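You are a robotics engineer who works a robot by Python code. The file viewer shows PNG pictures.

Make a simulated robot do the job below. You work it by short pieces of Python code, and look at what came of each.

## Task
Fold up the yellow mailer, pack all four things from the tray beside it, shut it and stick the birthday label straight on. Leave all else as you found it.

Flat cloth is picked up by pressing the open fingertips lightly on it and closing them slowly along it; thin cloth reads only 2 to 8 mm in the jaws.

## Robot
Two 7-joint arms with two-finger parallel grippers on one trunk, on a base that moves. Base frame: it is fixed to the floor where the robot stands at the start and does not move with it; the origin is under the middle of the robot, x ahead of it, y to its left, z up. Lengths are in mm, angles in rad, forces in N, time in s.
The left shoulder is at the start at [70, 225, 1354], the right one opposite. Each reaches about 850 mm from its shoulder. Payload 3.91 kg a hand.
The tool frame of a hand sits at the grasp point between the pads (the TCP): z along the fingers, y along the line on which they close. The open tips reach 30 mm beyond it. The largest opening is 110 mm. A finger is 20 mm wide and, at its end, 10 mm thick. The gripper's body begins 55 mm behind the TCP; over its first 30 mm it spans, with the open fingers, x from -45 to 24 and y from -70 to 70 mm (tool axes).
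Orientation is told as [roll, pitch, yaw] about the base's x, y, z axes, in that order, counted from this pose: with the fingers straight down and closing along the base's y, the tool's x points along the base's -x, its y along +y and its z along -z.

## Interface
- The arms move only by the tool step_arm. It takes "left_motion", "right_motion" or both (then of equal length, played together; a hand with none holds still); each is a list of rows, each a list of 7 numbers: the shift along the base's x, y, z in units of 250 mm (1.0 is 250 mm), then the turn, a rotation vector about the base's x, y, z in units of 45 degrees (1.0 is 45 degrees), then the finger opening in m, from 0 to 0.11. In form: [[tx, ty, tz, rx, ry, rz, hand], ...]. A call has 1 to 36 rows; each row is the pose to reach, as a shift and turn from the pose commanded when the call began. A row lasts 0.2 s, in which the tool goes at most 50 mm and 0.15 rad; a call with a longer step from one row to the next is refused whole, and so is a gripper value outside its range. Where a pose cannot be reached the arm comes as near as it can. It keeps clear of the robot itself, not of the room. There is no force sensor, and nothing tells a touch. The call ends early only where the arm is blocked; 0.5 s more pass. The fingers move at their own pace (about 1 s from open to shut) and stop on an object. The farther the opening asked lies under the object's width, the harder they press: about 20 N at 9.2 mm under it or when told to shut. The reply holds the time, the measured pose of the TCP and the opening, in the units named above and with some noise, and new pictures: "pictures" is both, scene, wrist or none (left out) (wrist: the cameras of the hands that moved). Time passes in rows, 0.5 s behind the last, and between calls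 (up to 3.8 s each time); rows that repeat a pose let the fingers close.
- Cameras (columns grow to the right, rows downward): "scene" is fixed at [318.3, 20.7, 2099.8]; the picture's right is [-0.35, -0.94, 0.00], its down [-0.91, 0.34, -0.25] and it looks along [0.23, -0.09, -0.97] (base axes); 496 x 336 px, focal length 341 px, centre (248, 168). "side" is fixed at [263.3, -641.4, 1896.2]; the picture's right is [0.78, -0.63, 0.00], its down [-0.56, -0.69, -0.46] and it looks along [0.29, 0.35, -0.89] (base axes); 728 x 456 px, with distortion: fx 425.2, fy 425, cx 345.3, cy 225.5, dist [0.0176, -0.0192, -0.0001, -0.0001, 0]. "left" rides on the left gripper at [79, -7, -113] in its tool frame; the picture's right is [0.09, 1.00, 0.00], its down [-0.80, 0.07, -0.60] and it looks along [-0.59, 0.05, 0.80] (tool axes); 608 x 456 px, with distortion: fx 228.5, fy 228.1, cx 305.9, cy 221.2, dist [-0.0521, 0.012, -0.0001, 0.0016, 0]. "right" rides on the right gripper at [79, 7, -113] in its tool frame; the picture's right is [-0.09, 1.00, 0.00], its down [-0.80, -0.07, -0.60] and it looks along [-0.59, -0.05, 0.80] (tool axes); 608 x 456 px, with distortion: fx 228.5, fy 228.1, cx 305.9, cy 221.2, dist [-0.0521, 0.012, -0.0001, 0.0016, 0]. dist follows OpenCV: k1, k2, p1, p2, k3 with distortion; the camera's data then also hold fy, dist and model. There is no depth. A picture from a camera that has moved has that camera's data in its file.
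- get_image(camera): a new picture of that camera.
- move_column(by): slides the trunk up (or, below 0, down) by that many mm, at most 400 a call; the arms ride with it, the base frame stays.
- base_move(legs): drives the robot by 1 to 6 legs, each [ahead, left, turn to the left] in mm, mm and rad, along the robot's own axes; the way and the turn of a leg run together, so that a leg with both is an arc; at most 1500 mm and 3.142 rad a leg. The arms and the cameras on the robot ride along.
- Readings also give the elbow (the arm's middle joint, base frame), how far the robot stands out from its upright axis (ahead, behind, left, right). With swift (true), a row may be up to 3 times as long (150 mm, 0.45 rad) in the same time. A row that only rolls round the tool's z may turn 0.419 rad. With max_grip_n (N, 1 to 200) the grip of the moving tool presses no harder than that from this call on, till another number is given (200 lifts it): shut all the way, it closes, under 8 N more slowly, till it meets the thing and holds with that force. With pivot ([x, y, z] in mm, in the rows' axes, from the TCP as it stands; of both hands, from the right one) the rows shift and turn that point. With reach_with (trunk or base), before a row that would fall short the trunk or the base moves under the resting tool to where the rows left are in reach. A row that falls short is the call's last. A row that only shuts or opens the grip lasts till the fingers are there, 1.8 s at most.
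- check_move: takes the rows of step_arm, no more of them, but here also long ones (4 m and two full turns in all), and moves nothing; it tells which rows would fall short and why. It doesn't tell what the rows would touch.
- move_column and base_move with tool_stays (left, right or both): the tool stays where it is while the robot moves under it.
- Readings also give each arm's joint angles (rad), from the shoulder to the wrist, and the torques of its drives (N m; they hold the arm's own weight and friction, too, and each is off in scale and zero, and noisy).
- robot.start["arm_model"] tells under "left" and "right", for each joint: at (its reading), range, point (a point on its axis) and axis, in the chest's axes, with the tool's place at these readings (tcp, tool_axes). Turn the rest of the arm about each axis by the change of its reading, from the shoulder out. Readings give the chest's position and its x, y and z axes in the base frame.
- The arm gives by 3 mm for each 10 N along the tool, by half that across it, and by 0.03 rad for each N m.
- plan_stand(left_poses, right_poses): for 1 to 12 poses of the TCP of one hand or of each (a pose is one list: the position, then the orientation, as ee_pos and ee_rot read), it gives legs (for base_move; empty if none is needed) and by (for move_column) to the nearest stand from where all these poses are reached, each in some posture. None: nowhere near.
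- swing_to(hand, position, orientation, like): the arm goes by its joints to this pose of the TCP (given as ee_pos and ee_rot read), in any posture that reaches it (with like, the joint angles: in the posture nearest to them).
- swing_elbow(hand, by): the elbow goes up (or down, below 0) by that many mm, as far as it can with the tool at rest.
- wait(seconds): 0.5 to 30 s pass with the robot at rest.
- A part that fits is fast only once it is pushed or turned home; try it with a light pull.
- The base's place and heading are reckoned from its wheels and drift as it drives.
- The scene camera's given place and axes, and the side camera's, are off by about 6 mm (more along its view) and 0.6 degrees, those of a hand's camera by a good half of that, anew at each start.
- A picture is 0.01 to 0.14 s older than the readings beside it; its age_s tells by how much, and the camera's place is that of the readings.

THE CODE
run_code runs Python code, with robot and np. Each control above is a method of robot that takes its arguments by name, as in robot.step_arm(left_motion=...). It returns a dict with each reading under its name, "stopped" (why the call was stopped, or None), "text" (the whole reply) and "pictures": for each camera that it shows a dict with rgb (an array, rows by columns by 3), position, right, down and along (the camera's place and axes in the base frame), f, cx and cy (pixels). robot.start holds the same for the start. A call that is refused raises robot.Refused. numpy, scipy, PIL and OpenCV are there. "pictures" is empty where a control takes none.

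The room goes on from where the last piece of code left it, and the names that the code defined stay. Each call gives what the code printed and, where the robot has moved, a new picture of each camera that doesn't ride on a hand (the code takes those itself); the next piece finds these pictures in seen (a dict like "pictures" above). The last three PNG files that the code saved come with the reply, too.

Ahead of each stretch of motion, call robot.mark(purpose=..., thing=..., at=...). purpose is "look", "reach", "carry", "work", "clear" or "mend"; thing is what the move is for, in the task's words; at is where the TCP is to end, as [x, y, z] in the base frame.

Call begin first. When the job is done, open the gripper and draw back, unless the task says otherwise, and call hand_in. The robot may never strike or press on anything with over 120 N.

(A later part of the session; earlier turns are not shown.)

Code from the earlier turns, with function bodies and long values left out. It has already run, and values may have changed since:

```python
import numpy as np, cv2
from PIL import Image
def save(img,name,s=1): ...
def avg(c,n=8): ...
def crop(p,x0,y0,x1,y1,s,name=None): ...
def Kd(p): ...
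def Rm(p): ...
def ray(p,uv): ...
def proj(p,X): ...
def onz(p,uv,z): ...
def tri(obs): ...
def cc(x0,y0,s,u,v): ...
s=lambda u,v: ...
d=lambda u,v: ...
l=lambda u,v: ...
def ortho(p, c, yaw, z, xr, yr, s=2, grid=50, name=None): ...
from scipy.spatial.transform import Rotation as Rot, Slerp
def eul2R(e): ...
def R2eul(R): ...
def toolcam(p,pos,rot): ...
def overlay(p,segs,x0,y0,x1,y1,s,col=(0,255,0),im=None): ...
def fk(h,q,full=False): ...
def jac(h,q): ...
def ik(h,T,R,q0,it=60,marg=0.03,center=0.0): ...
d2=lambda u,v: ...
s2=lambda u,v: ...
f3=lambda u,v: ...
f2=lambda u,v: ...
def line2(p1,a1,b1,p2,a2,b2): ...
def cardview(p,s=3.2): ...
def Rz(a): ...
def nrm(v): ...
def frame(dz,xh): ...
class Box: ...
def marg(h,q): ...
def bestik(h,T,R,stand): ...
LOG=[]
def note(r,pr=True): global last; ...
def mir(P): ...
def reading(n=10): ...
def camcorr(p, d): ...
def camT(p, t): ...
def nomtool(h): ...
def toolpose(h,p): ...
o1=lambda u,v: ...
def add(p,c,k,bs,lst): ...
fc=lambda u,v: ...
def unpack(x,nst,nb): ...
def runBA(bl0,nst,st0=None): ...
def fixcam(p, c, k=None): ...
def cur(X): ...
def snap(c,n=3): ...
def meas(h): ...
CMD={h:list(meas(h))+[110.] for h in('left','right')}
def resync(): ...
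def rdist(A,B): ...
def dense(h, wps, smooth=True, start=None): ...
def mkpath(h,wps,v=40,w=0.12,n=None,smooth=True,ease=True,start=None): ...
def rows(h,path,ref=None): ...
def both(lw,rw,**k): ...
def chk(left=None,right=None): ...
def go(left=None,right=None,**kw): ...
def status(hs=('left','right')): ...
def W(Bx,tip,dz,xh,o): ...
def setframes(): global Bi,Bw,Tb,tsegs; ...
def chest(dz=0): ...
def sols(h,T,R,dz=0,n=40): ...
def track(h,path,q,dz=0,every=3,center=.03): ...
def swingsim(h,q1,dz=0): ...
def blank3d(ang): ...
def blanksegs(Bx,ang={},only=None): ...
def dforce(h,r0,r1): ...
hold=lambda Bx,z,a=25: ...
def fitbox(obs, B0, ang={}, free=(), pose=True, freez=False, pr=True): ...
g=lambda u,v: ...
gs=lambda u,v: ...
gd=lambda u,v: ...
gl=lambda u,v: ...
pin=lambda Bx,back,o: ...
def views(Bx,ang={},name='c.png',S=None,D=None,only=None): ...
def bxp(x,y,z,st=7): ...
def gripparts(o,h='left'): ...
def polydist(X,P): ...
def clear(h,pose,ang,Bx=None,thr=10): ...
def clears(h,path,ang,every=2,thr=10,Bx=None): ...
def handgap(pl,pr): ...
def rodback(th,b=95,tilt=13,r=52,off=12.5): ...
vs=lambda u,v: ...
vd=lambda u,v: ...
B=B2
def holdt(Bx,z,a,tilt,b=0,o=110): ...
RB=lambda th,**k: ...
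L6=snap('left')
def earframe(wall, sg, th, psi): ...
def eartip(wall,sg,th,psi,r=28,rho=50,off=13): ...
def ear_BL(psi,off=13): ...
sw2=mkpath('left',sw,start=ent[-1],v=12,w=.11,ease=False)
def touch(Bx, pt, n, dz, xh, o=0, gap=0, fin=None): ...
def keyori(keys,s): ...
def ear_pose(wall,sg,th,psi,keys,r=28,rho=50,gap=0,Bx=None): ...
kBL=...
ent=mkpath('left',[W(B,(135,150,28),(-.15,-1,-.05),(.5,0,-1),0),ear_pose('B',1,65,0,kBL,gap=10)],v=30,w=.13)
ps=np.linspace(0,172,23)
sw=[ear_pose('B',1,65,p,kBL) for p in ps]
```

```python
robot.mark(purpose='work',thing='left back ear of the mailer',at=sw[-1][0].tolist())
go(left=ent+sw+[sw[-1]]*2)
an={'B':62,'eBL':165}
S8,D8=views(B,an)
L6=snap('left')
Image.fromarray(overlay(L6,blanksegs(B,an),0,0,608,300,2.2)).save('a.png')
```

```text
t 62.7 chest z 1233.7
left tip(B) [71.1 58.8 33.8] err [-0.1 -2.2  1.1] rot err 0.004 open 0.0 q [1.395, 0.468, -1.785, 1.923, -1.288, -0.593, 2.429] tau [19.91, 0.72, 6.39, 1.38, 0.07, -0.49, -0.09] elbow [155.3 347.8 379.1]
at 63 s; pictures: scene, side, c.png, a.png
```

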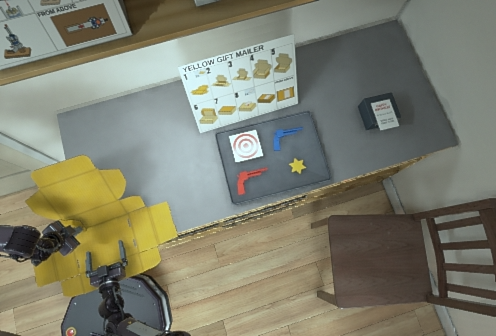

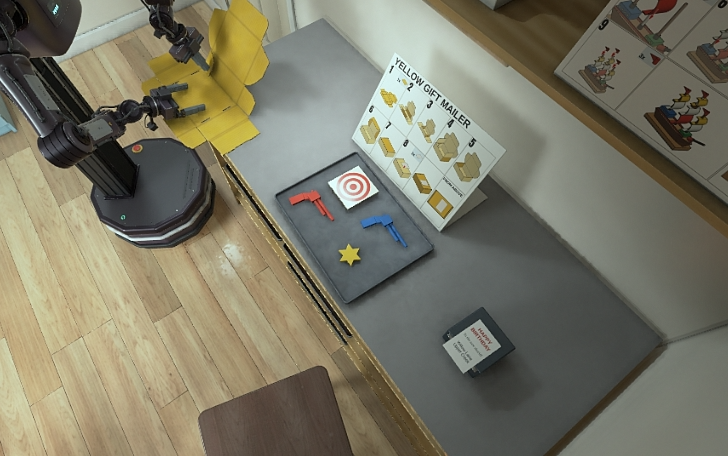

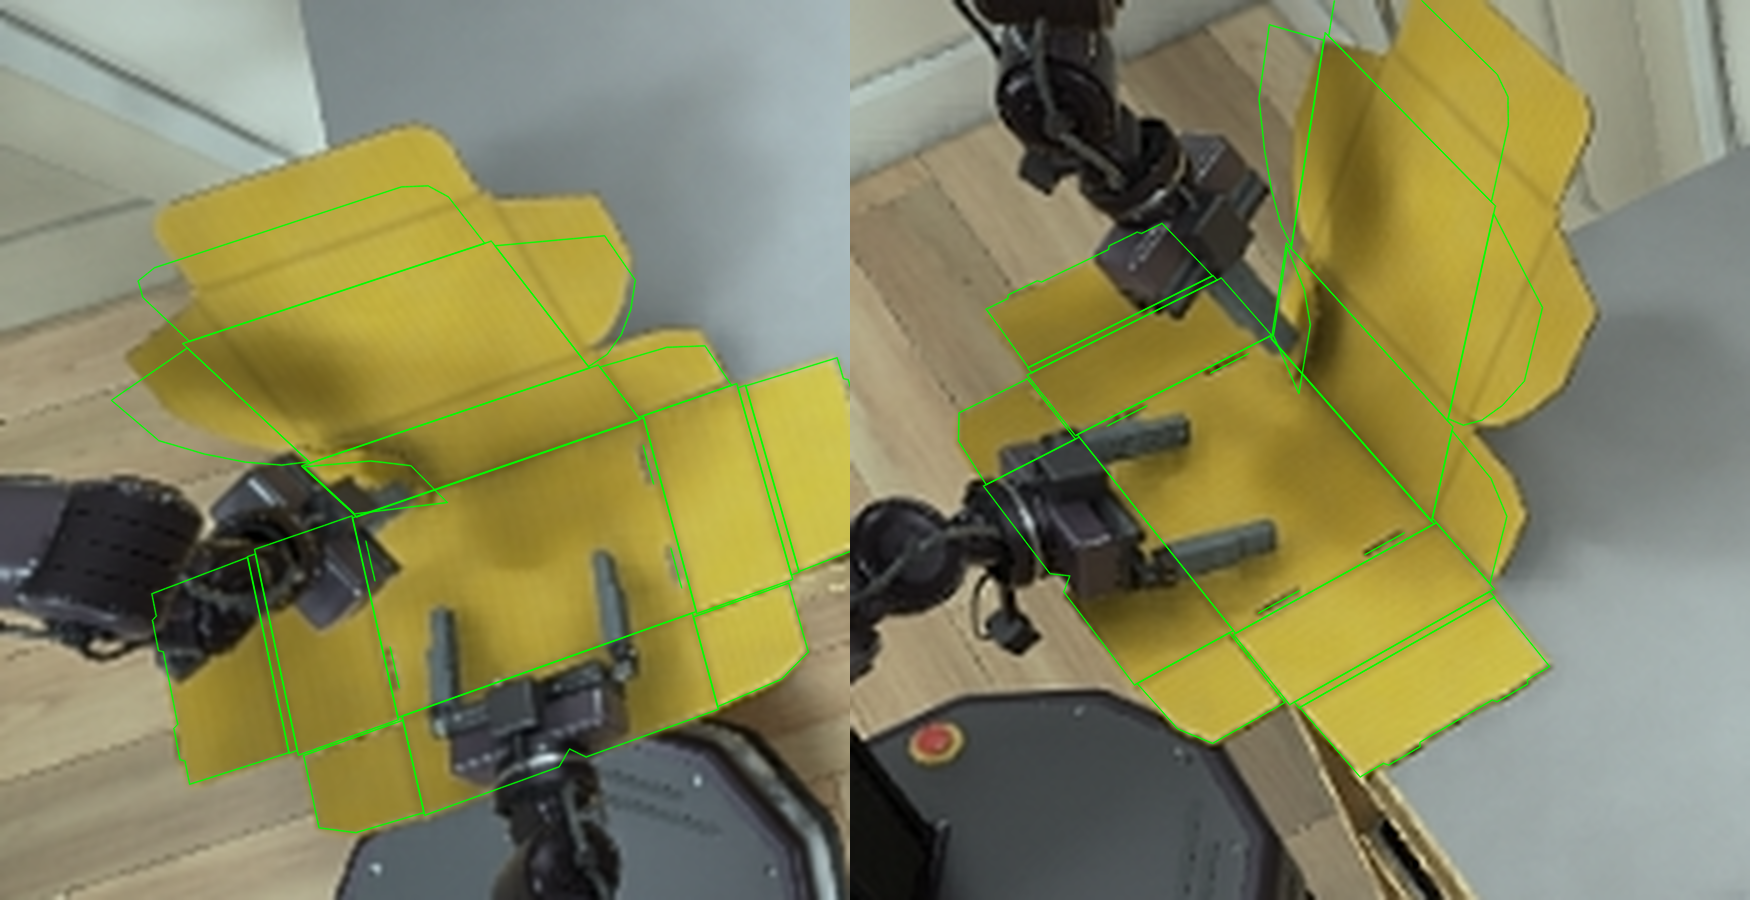

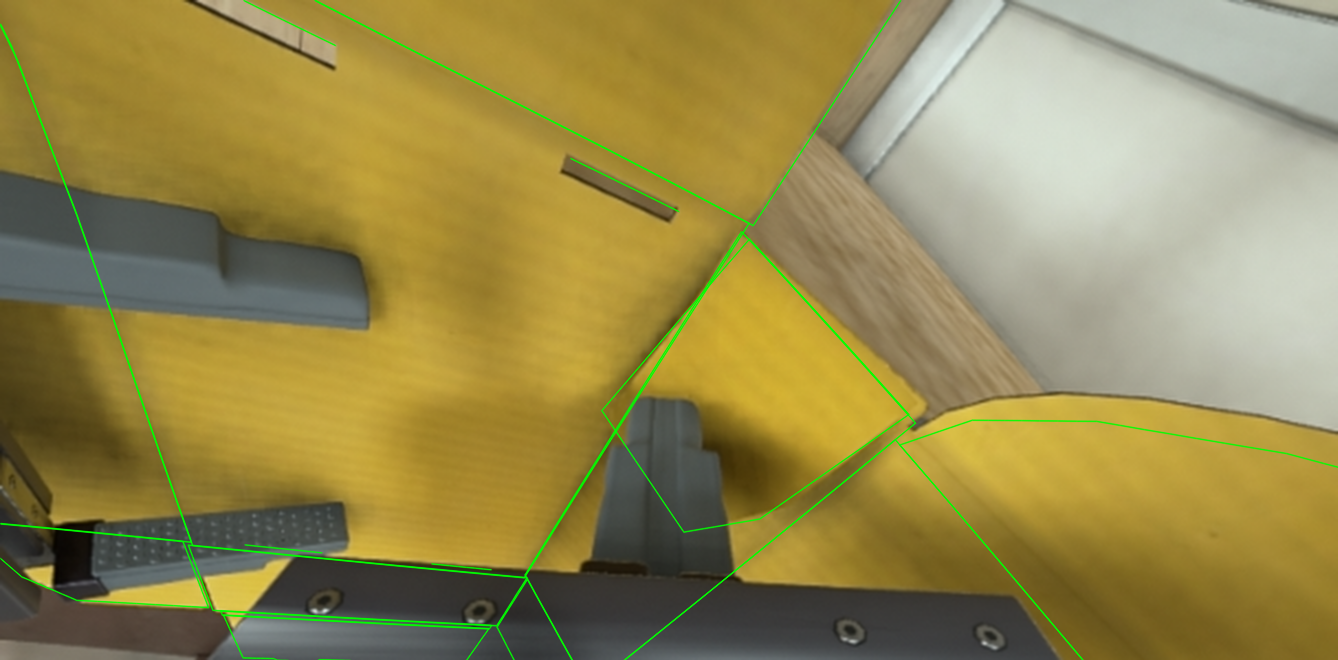

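```python
robot.mark(purpose='clear',thing='left back ear of the mailer',at=sw[7][0].tolist())
go(left=[ear_pose('B',1,65,p,kBL) for p in np.linspace(172,50,11)[1:]])
an={'B':63,'eBL':75}
S8,D8=views(B,an)
L6=snap('left')
Image.fromarray(overlay(L6,blanksegs(B,an),0,0,608,300,2.2)).save('a.png')
```

```text
t 65.9 chest z 1234.3
left tip(B) [ 59.  150.1  37.6] err [-3.  -2.8  0.7] rot err 0.004 open 0.0 q [1.192, 1.295, -1.831, 2.248, -0.473, -0.279, 1.415] tau [10.87, 3.33, 5.82, 2.58, 1.13, -0.14, -0.01] elbow [103.2 587.5 391.2]
at 66 s; pictures: scene, side, c.png, a.png
```

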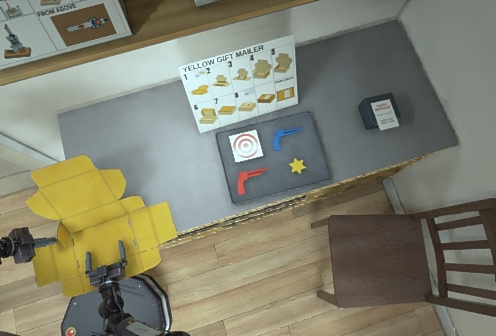

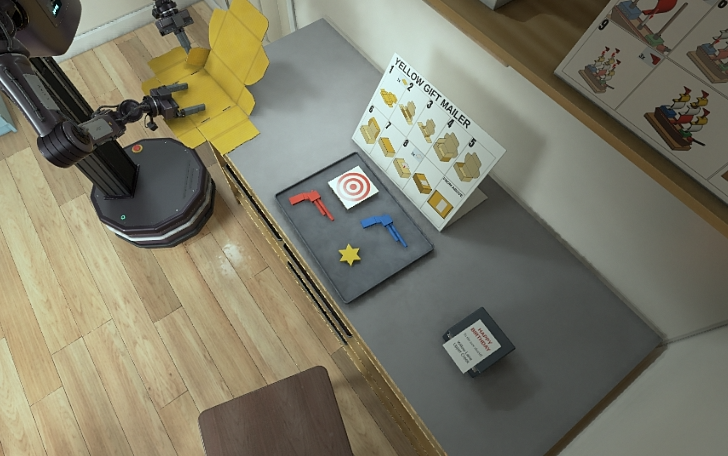

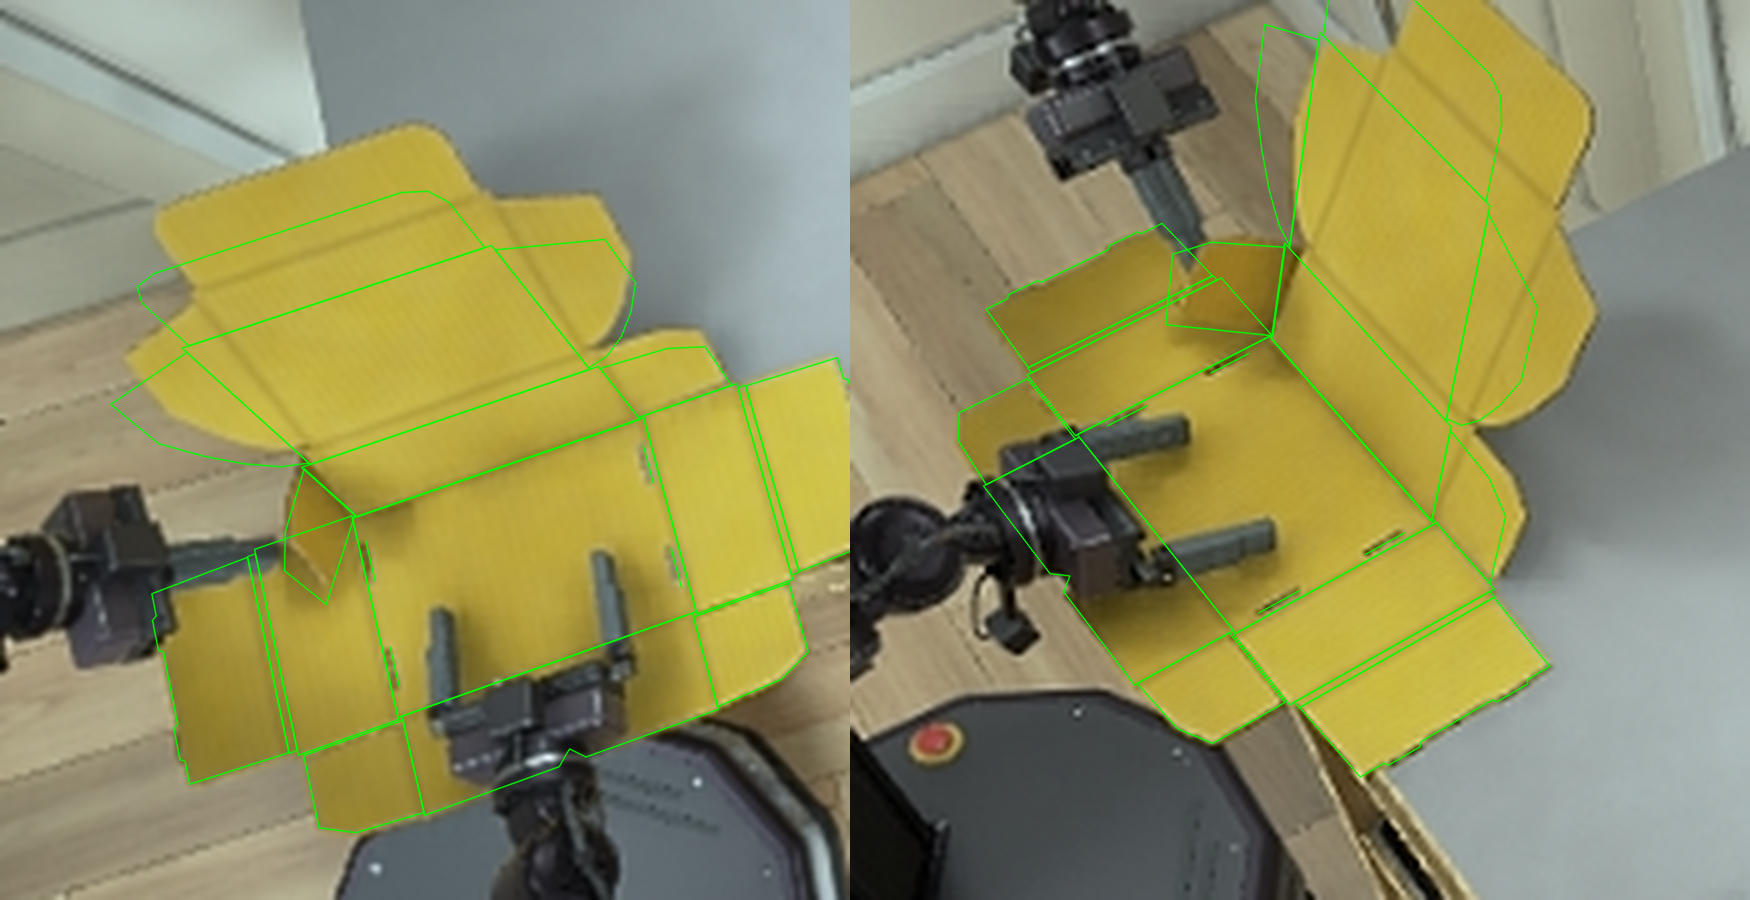

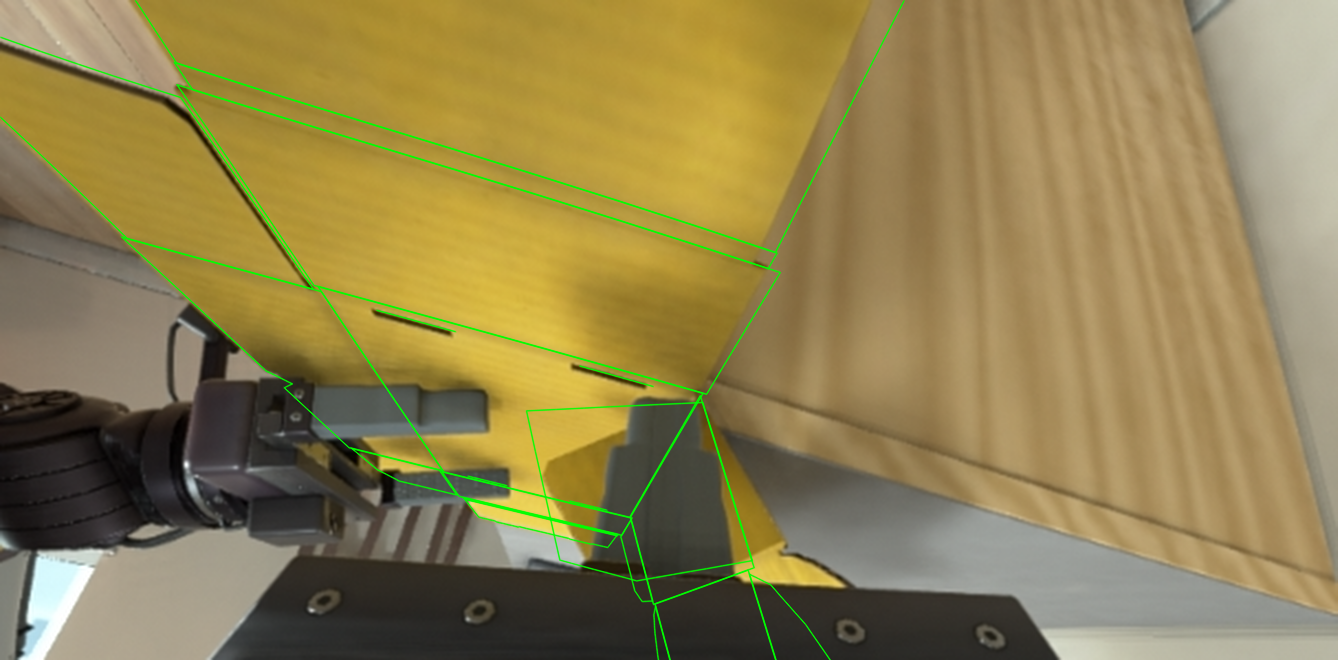

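```python
g=lambda u,v:cc(0,0,2.2,u,v)
ob=[(S8,'wL',(270,167),vs(125,357)),(S8,'wR',(270,-167),vs(598,197)),(D8,'wL',(270,167),vd(1325,36)),(D8,'wR',(270,-167),vd(1599,312)),(S8,'B',(150,-105),vs(596,346)),(D8,'B',(150,-105),vd(1474,428)),(S8,'lid',(298,-100),vs(480,191)),(D8,'lid',(298,-100),vd(1560,212)),
(L6,'eBL',(79,182),g(545,464)),(S8,'eBL',(79,182),vs(326,589)),(D8,'eBL',(79,182),vd(1172,306)),(L6,'B',(149.3,109),g(783,549))]
_,an=fitbox(ob,B,{'B':48,'eBL':78},free=('B','lid','eBL'),pose=False)
Image.fromarray(np.hstack([overlay(S8,blanksegs(B,an),45,205,95,255,16),overlay(D8,blanksegs(B,an),170,30,230,80,16)])).save('b.png')
Image.fromarray(overlay(L6,blanksegs(B,an),0,0,608,300,2.2)).save('a.png')
for r in LOG[5:]: print(r['t'],r['left_joint angles'],r['left_joint torques'])
```

```text
c [534.2 485.7 802.8] yaw -1.13 in Tb [ 46.2 -80.7   2.5] 1.99 {'B': 48.7, 'eBL': 80.4, 'lid': 0.6} res [0.5 1.1 0.3 0.2 0.8 1.  2.  0.4 1.4 0.9 0.5 4.6]
18.6 [-0.389, 1.101, -0.552, 1.447, 0.305, 1.155, 0.806] [4.7, 13.12, 4.48, 2.41, 0.92, 0.33, -0.01]
21.6 [-0.384, 1.098, -0.555, 1.442, 0.302, 1.159, 0.806] [4.66, 13.03, 4.26, 2.33, 0.99, 0.37, -0.04]
25.3 [0.564, 0.867, -1.487, 0.99, 0.602, 1.194, -0.361] [15.42, 10.64, 4.72, 1.54, 1.39, -0.01, -0.05]
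28.8 [0.159, 1.121, -1.635, 1.649, 1.03, 0.621, -0.661] [3.75, 12.12, 2.14, 3.27, 1.39, 0.26, 0.02]
33.9 [0.241, 0.625, -1.194, 1.031, 0.674, 1.063, 1.004] [11.02, 6.57, 4.06, 3.34, 1.28, 0.13, -0.06]
36.4 [0.646, 0.895, -1.74, 1.356, 0.801, 0.853, 0.119] [14.89, 5.85, 5.01, 4.18, 1.64, 0.79, -0.08]
39.0 [1.033, 1.054, -2.164, 1.763, 0.642, 0.524, -1.049] [11.63, 4.04, 3.65, 3.16, 0.69, 0.4, -0.07]
40.9 [0.737, 0.951, -1.822, 1.447, 0.744, 0.808, -0.12] [15.0, 6.92, 4.86, 3.07, 1.51, 0.32, -0.08]
43.0 [0.492, 0.82, -1.522, 1.234, 0.763, 0.953, 0.419] [14.41, 7.16, 4.58, 2.66, 1.35, 0.04, -0.06]
45.5 [0.508, 0.817, -1.555, 1.227, 0.799, 0.942, 0.443] [13.29, 6.45, 4.74, 2.35, 1.39, 0.14, 0.01]
50.4 [1.248, 1.141, -2.162, 2.026, 0.113, 0.183, -1.674] [7.24, 0.73, 2.1, 3.38, -0.74, 0.21, 0.01]
53.6 [0.592, 0.944, -1.648, 1.442, 0.696, 0.826, -0.009] [13.8, 6.96, 5.48, 3.14, 1.41, 0.17, 0.04]
54.7 [0.44, 0.846, -1.463, 1.302, 0.712, 0.922, 0.347] [13.87, 8.15, 4.72, 2.82, 1.35, 0.04, -0.07]
62.7 [1.395, 0.468, -1.785, 1.923, -1.288, -0.593, 2.429] [19.91, 0.72, 6.39, 1.38, 0.07, -0.49, -0.09]
65.9 [1.192, 1.295, -1.831, 2.248, -0.473, -0.279, 1.415] [10.87, 3.33, 5.82, 2.58, 1.13, -0.14, -0.01]
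at 66 s; pictures: b.png, a.png
```

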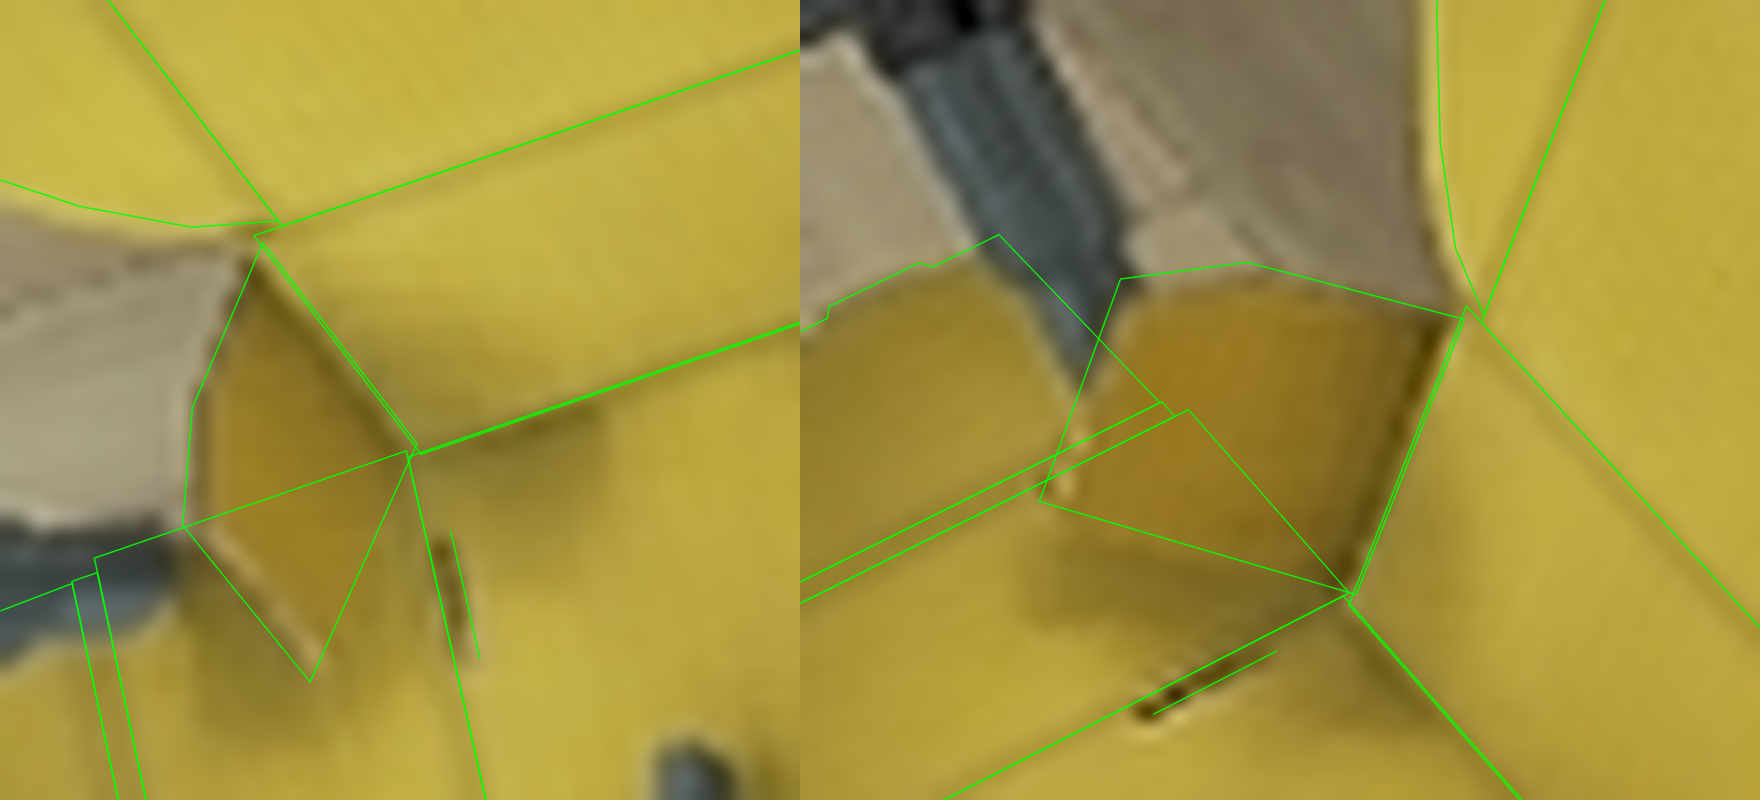

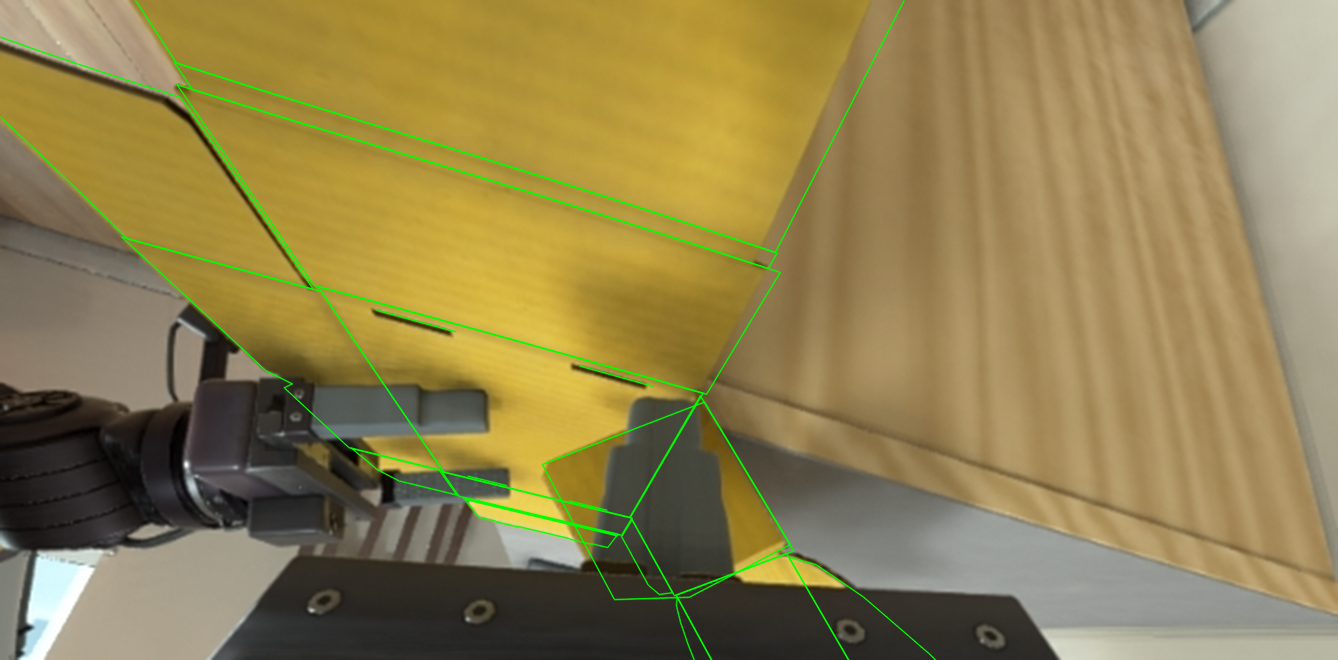

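```python
AN={'B':48.7,'eBL':81.5}
hl=lambda z:W(B,(15,22,z),(0,-.12,-1),(-.15,1,0),0)
la=mkpath('left',[W(B,(40,165,75),(0,-.5,-.85),(-.2,.85,-.5),0),W(B,(12,110,112),(0,-.3,-1),(-.2,1,0),0),hl(70),hl(10)],v=32,w=.12)+[hl(4),hl(-1),hl(-6)]
clears('left',la[:-3],AN,every=1,thr=10); print('gap',min(handgap(p,holdt(B,10,-15,71)) for p in la))
def frontp(th,gap=0,r=55,b=-28):
    t=np.radians(th); e=np.array([-np.cos(t),0,np.sin(t)]); n=np.array([np.sin(t),0,np.cos(t)]); tl=np.radians(np.interp(th,[0,90,175],[75,70,55]))
    return touch(B,np.array([-76,b,-1.1])+r*e-1.1*n,n,(np.sin(tl),0,-np.cos(tl)),(-1,0,0),gap=gap)
T,R,o=CMD['right']; h0=[(T+[0,0,12],R,o),(T+[0,0,24],R,o)]
ra_=h0+mkpath('right',[holdt(B,26,-150,72,b=-20,o=20),holdt(B,5,-176,74,b=-28,o=0),holdt(B,-22,-165,75,b=-28,o=0),frontp(0,gap=14)],start=h0[-1],v=30)
clears('right',ra_[2:],AN,every=1,thr=6)
ths=np.linspace(0,174,25); fw=[frontp(t) for t in ths]
clears('right',fw,lambda i:{**AN,'F':ths[i]},every=3); clears('left',[hl(1)]*25,lambda i:{**AN,'F':ths[i]},every=6,thr=15); print('gap',[round(handgap(hl(1),p)) for p in fw[::3]])
chk(left=la); chk(left=[la[-1]]*36,right=(ra_+fw))
```

```text
left 10 [15. 22. 10.] {'fin+:base': 9, 'fin-:base': 9}
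gap 23.935707658668107
right 0 [-131.   -28.   -13.9] {'fin+:F': 0, 'fin-:F': 0}
right 3 [-131.2  -28.     9. ] {'fin+:F': 2, 'fin-:F': 2}
right 6 [-122.8  -28.    29.4] {'fin+:F': 2, 'fin-:F': 2}
right 9 [-106.3  -28.    45.5] {'fin+:F': 2, 'fin-:F': 2}
right 12 [-83.9 -28.   53.6] {'fin+:F': 2, 'fin-:F': 2}
right 15 [-60.1 -28.   51.6] {'fin+:F': 1, 'fin-:F': 1}
right 18 [-42.9 -28.   42.9] {'fin+:F': 1, 'fin-:F': 1}
right 21 [-30.3 -28.   30.1] {'fin+:F': 1, 'fin-:F': 1}
right 24 [-22.2 -28.   13.3] {'fin+:base': 5, 'fin+:F': 1, 'fin+:TABLE': 8, 'fin-:base': 5, 'fin-:F': 1, 'fin-:TABLE': 8}
left 0 [15. 22.  1.] {'fin+:base': 0, 'fin+:TABLE': 2, 'fin-:base': 0, 'fin-:TABLE': 2}
left 6 [15. 22.  1.] {'fin+:base': 0, 'fin+:TABLE': 2, 'fin-:base': 0, 'fin-:TABLE': 2}
left 12 [15. 22.  1.] {'fin+:base': 0, 'fin+:TABLE': 2, 'fin-:base': 0, 'fin-:TABLE': 2}
left 18 [15. 22.  1.] {'fin+:base': 0, 'fin+:TABLE': 2, 'fin-:base': 0, 'fin-:TABLE': 2}
left 24 [15. 22.  1.] {'fin+:base': 0, 'fin+:TABLE': 2, 'fin-:base': 0, 'fin-:F': 8, 'fin-:TABLE': 2}
gap [128, 112, 94, 72, 50, 38, 35, 37, 33]
every row is in reach
every row is in reach
at 66 s; pictures: scene, side
```

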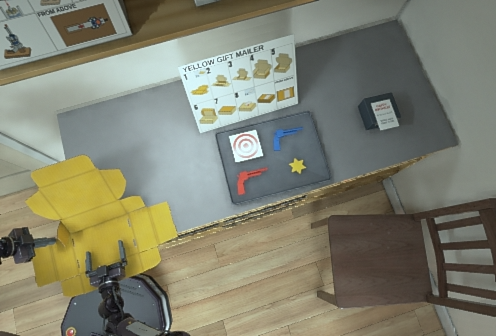

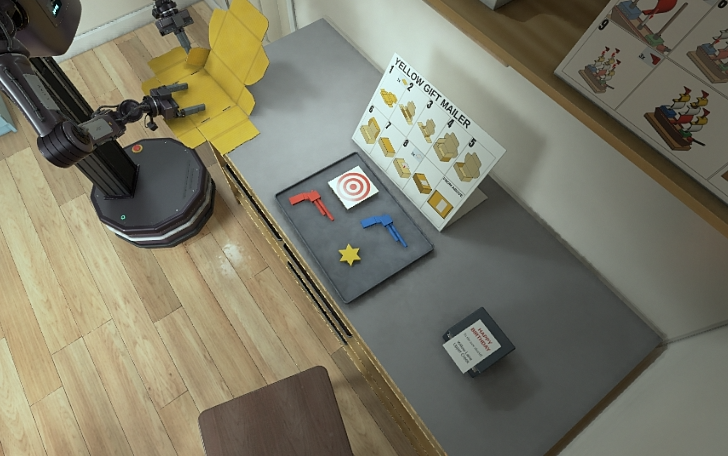

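```python
hl=lambda z:W(B,(18,18,z),(0,-.12,-1),(-.15,1,0),0)
la=mkpath('left',[W(B,(40,165,75),(0,-.5,-.85),(-.2,.85,-.5),0),W(B,(12,110,112),(0,-.3,-1),(-.2,1,0),0),hl(70),hl(10)],v=32,w=.12)+[hl(4),hl(-1),hl(-5.5)]
robot.mark(purpose='reach',thing='base of the mailer',at=la[-1][0].tolist())
go(left=la)
robot.mark(purpose='reach',thing='front wall of the mailer',at=ra_[-1][0].tolist())
ra=go(right=ra_); status(['left'])
S8,D8=views(B,AN)
L6=snap('left');R6=snap('right')
Image.fromarray(overlay(L6,blanksegs(B,AN),0,0,608,300,2.2)).save('a.png');Image.fromarray(overlay(R6,blanksegs(B,AN),0,0,608,300,2.2)).save('b.png')
```

```text
t 68.8 chest z 1231.8
left tip(B) [17.  16.   1.6] err [-1.2 -2.   7.1] rot err 0.010 open 0.0 q [1.445, 0.276, -1.873, 1.674, -1.141, -0.209, 2.128] tau [12.82, -2.35, 3.39, 0.61, 0.88, -0.16, 0.01] elbow [134.9 290.3 386.6]
t 71.6 chest z 1234.7
right tip(B) [-134.7  -28.3  -22.8] err [-3.7 -0.4  5. ] rot err 0.006 open 0.2 q [0.393, 1.035, -2.011, 1.864, 1.107, 0.077, 0.719] tau [3.86, 6.21, 1.32, 6.51, 1.27, 0.54, 0.1] elbow [-490.1 -198.1  272.2]
t 71.6 chest z 1234.7
left tip(B) [16.9 13.5  1.4] err [-1.2 -4.6  6.9] rot err 0.008 open 0.0 q [1.44, 0.272, -1.874, 1.667, -1.141, -0.209, 2.126] tau [13.86, -1.29, 3.58, 0.34, 1.14, -0.3, -0.02] elbow [137.4 291.4 385.6]
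at 72 s; pictures: scene, side, c.png, a.png, b.png
```

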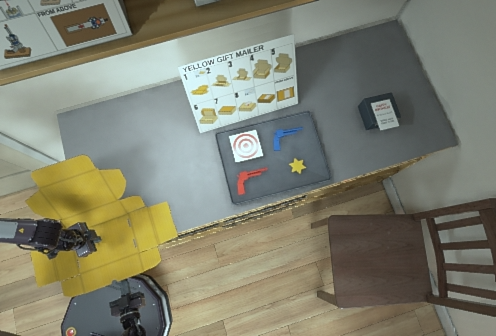

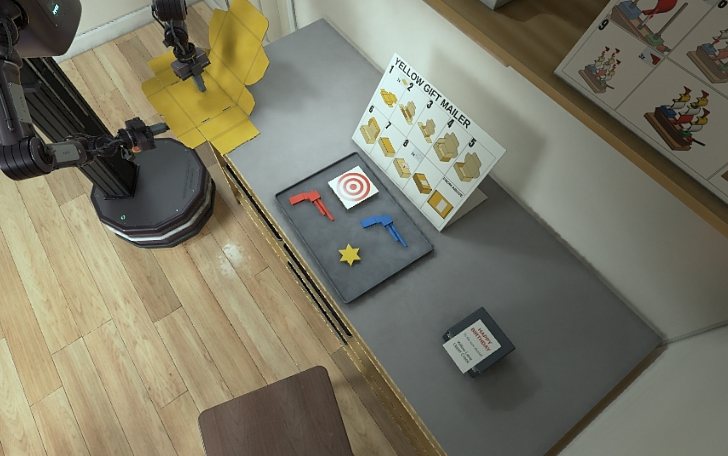

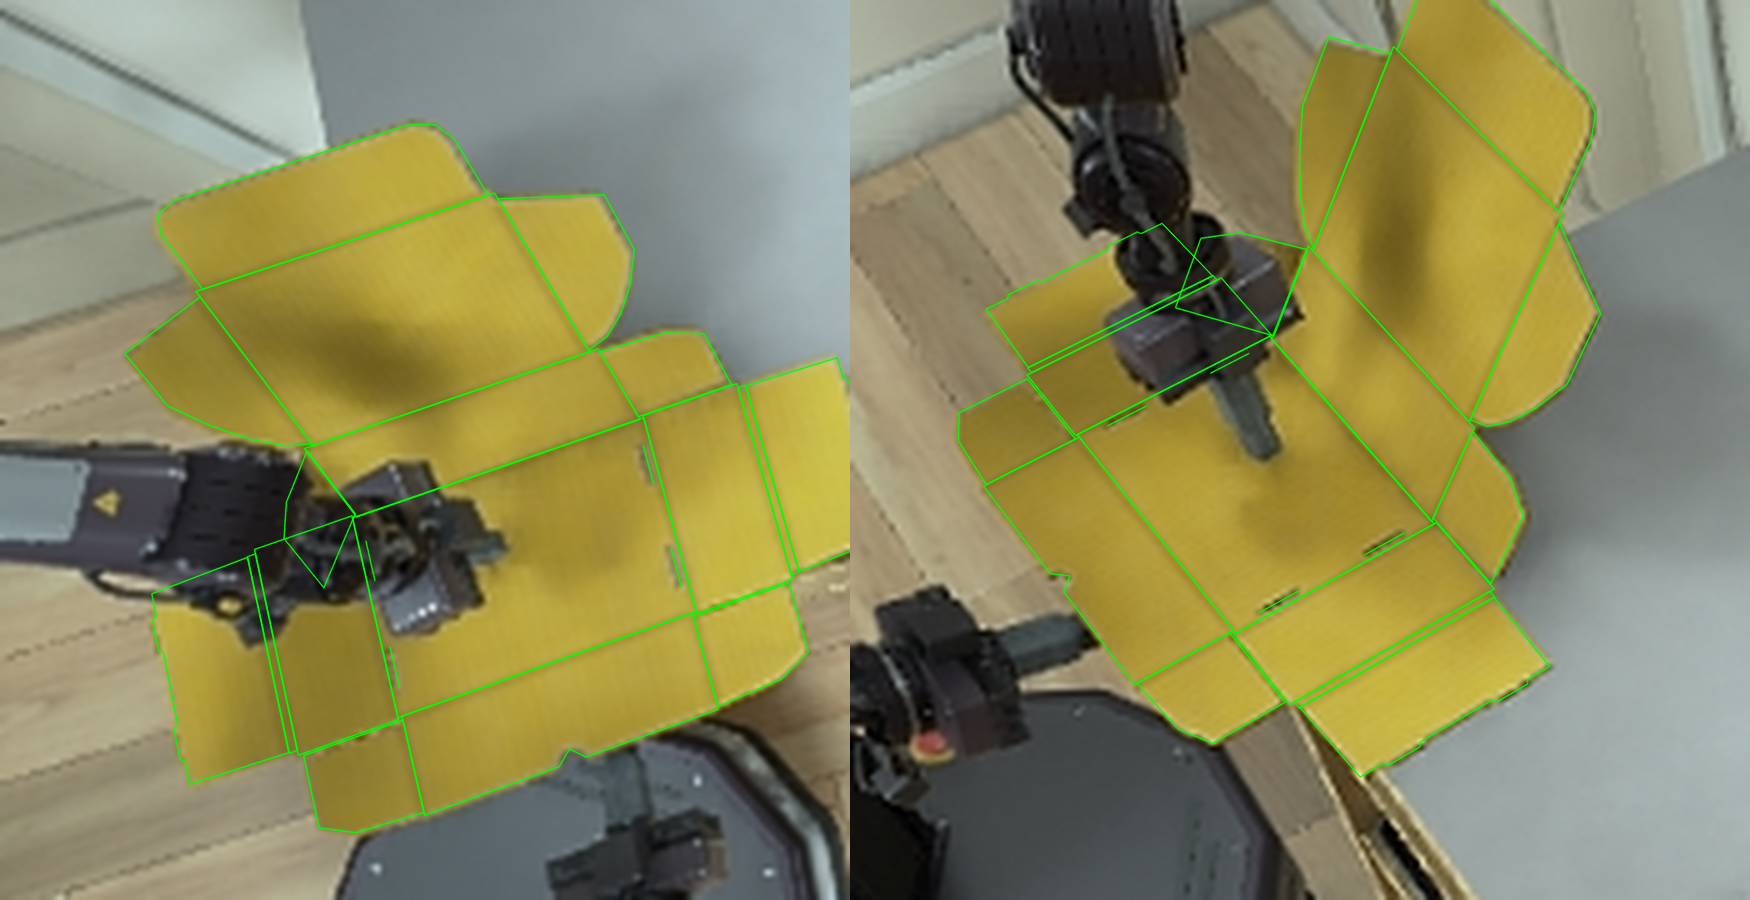

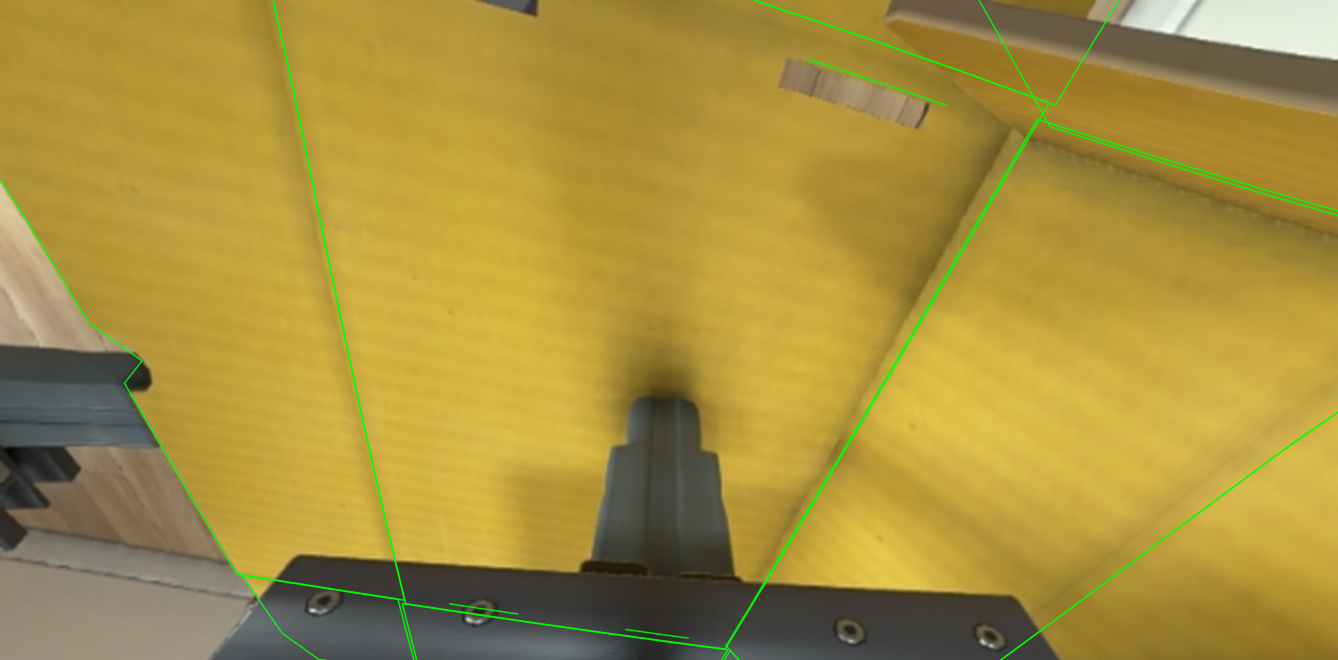

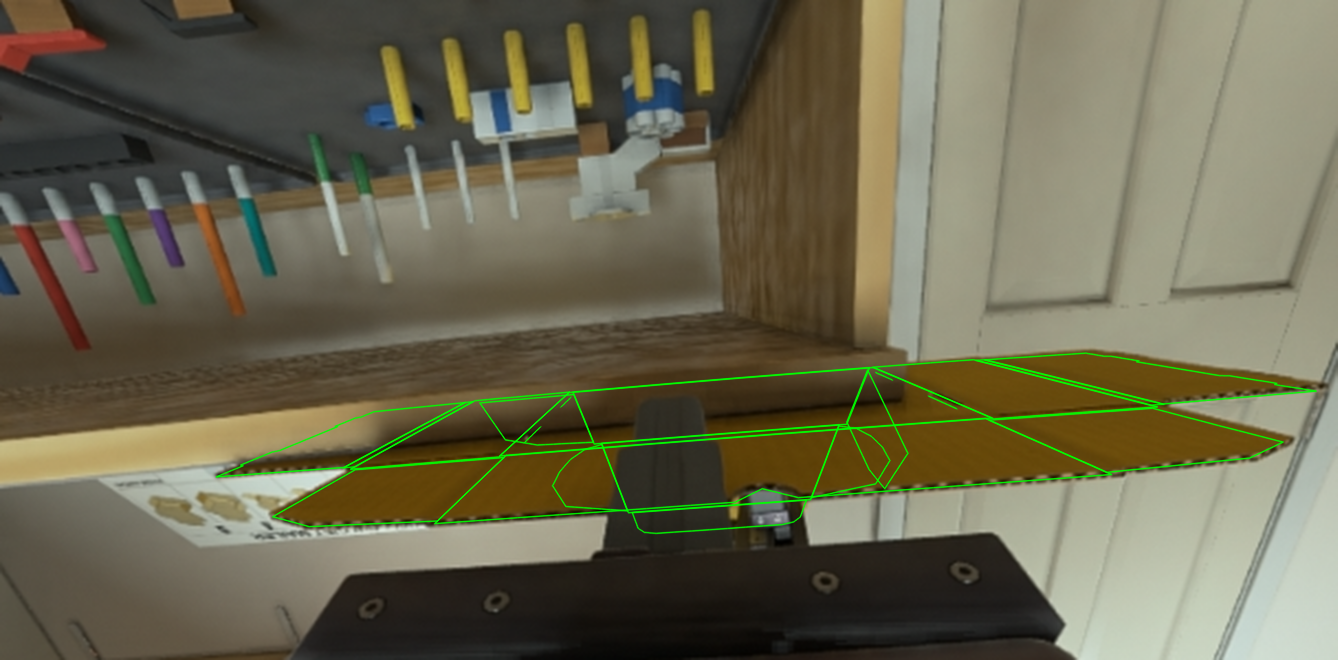

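```python
robot.mark(purpose='work',thing='front wall of the mailer',at=frontp(174)[0].tolist())
rb=go(right=[frontp(t) for t in np.linspace(0,168,22)]); status(['left'])
an={**AN,'F':165}
S8,D8=views(B,an)
L6=snap('left');R6=snap('right')
Image.fromarray(overlay(L6,blanksegs(B,an),0,0,608,300,2.2)).save('a.png');Image.fromarray(overlay(R6,blanksegs(B,an),0,0,608,300,2.2)).save('b.png')
```

```text
t 76.5 chest z 1233.0
right tip(B) [-31.1 -27.4  33.5] err [-7.5  0.6 14.8] rot err 0.019 open 0.2 q [0.74, 1.077, -1.843, 2.189, 0.49, -0.546, 0.859] tau [4.22, 1.01, 1.46, -0.39, -1.39, -0.64, 0.11] elbow [-455.9 -229.6  309.3]
t 76.5 chest z 1233.0
left tip(B) [17.6 12.8  1. ] err [-0.9 -5.1  6.5] rot err 0.017 open 0.0 q [1.44, 0.274, -1.878, 1.665, -1.134, -0.218, 2.121] tau [10.74, -2.38, 3.26, 2.43, 0.7, 0.81, 0.13] elbow [134.6 294.8 387.3]
at 78 s; pictures: scene, side, c.png, a.png, b.png
```

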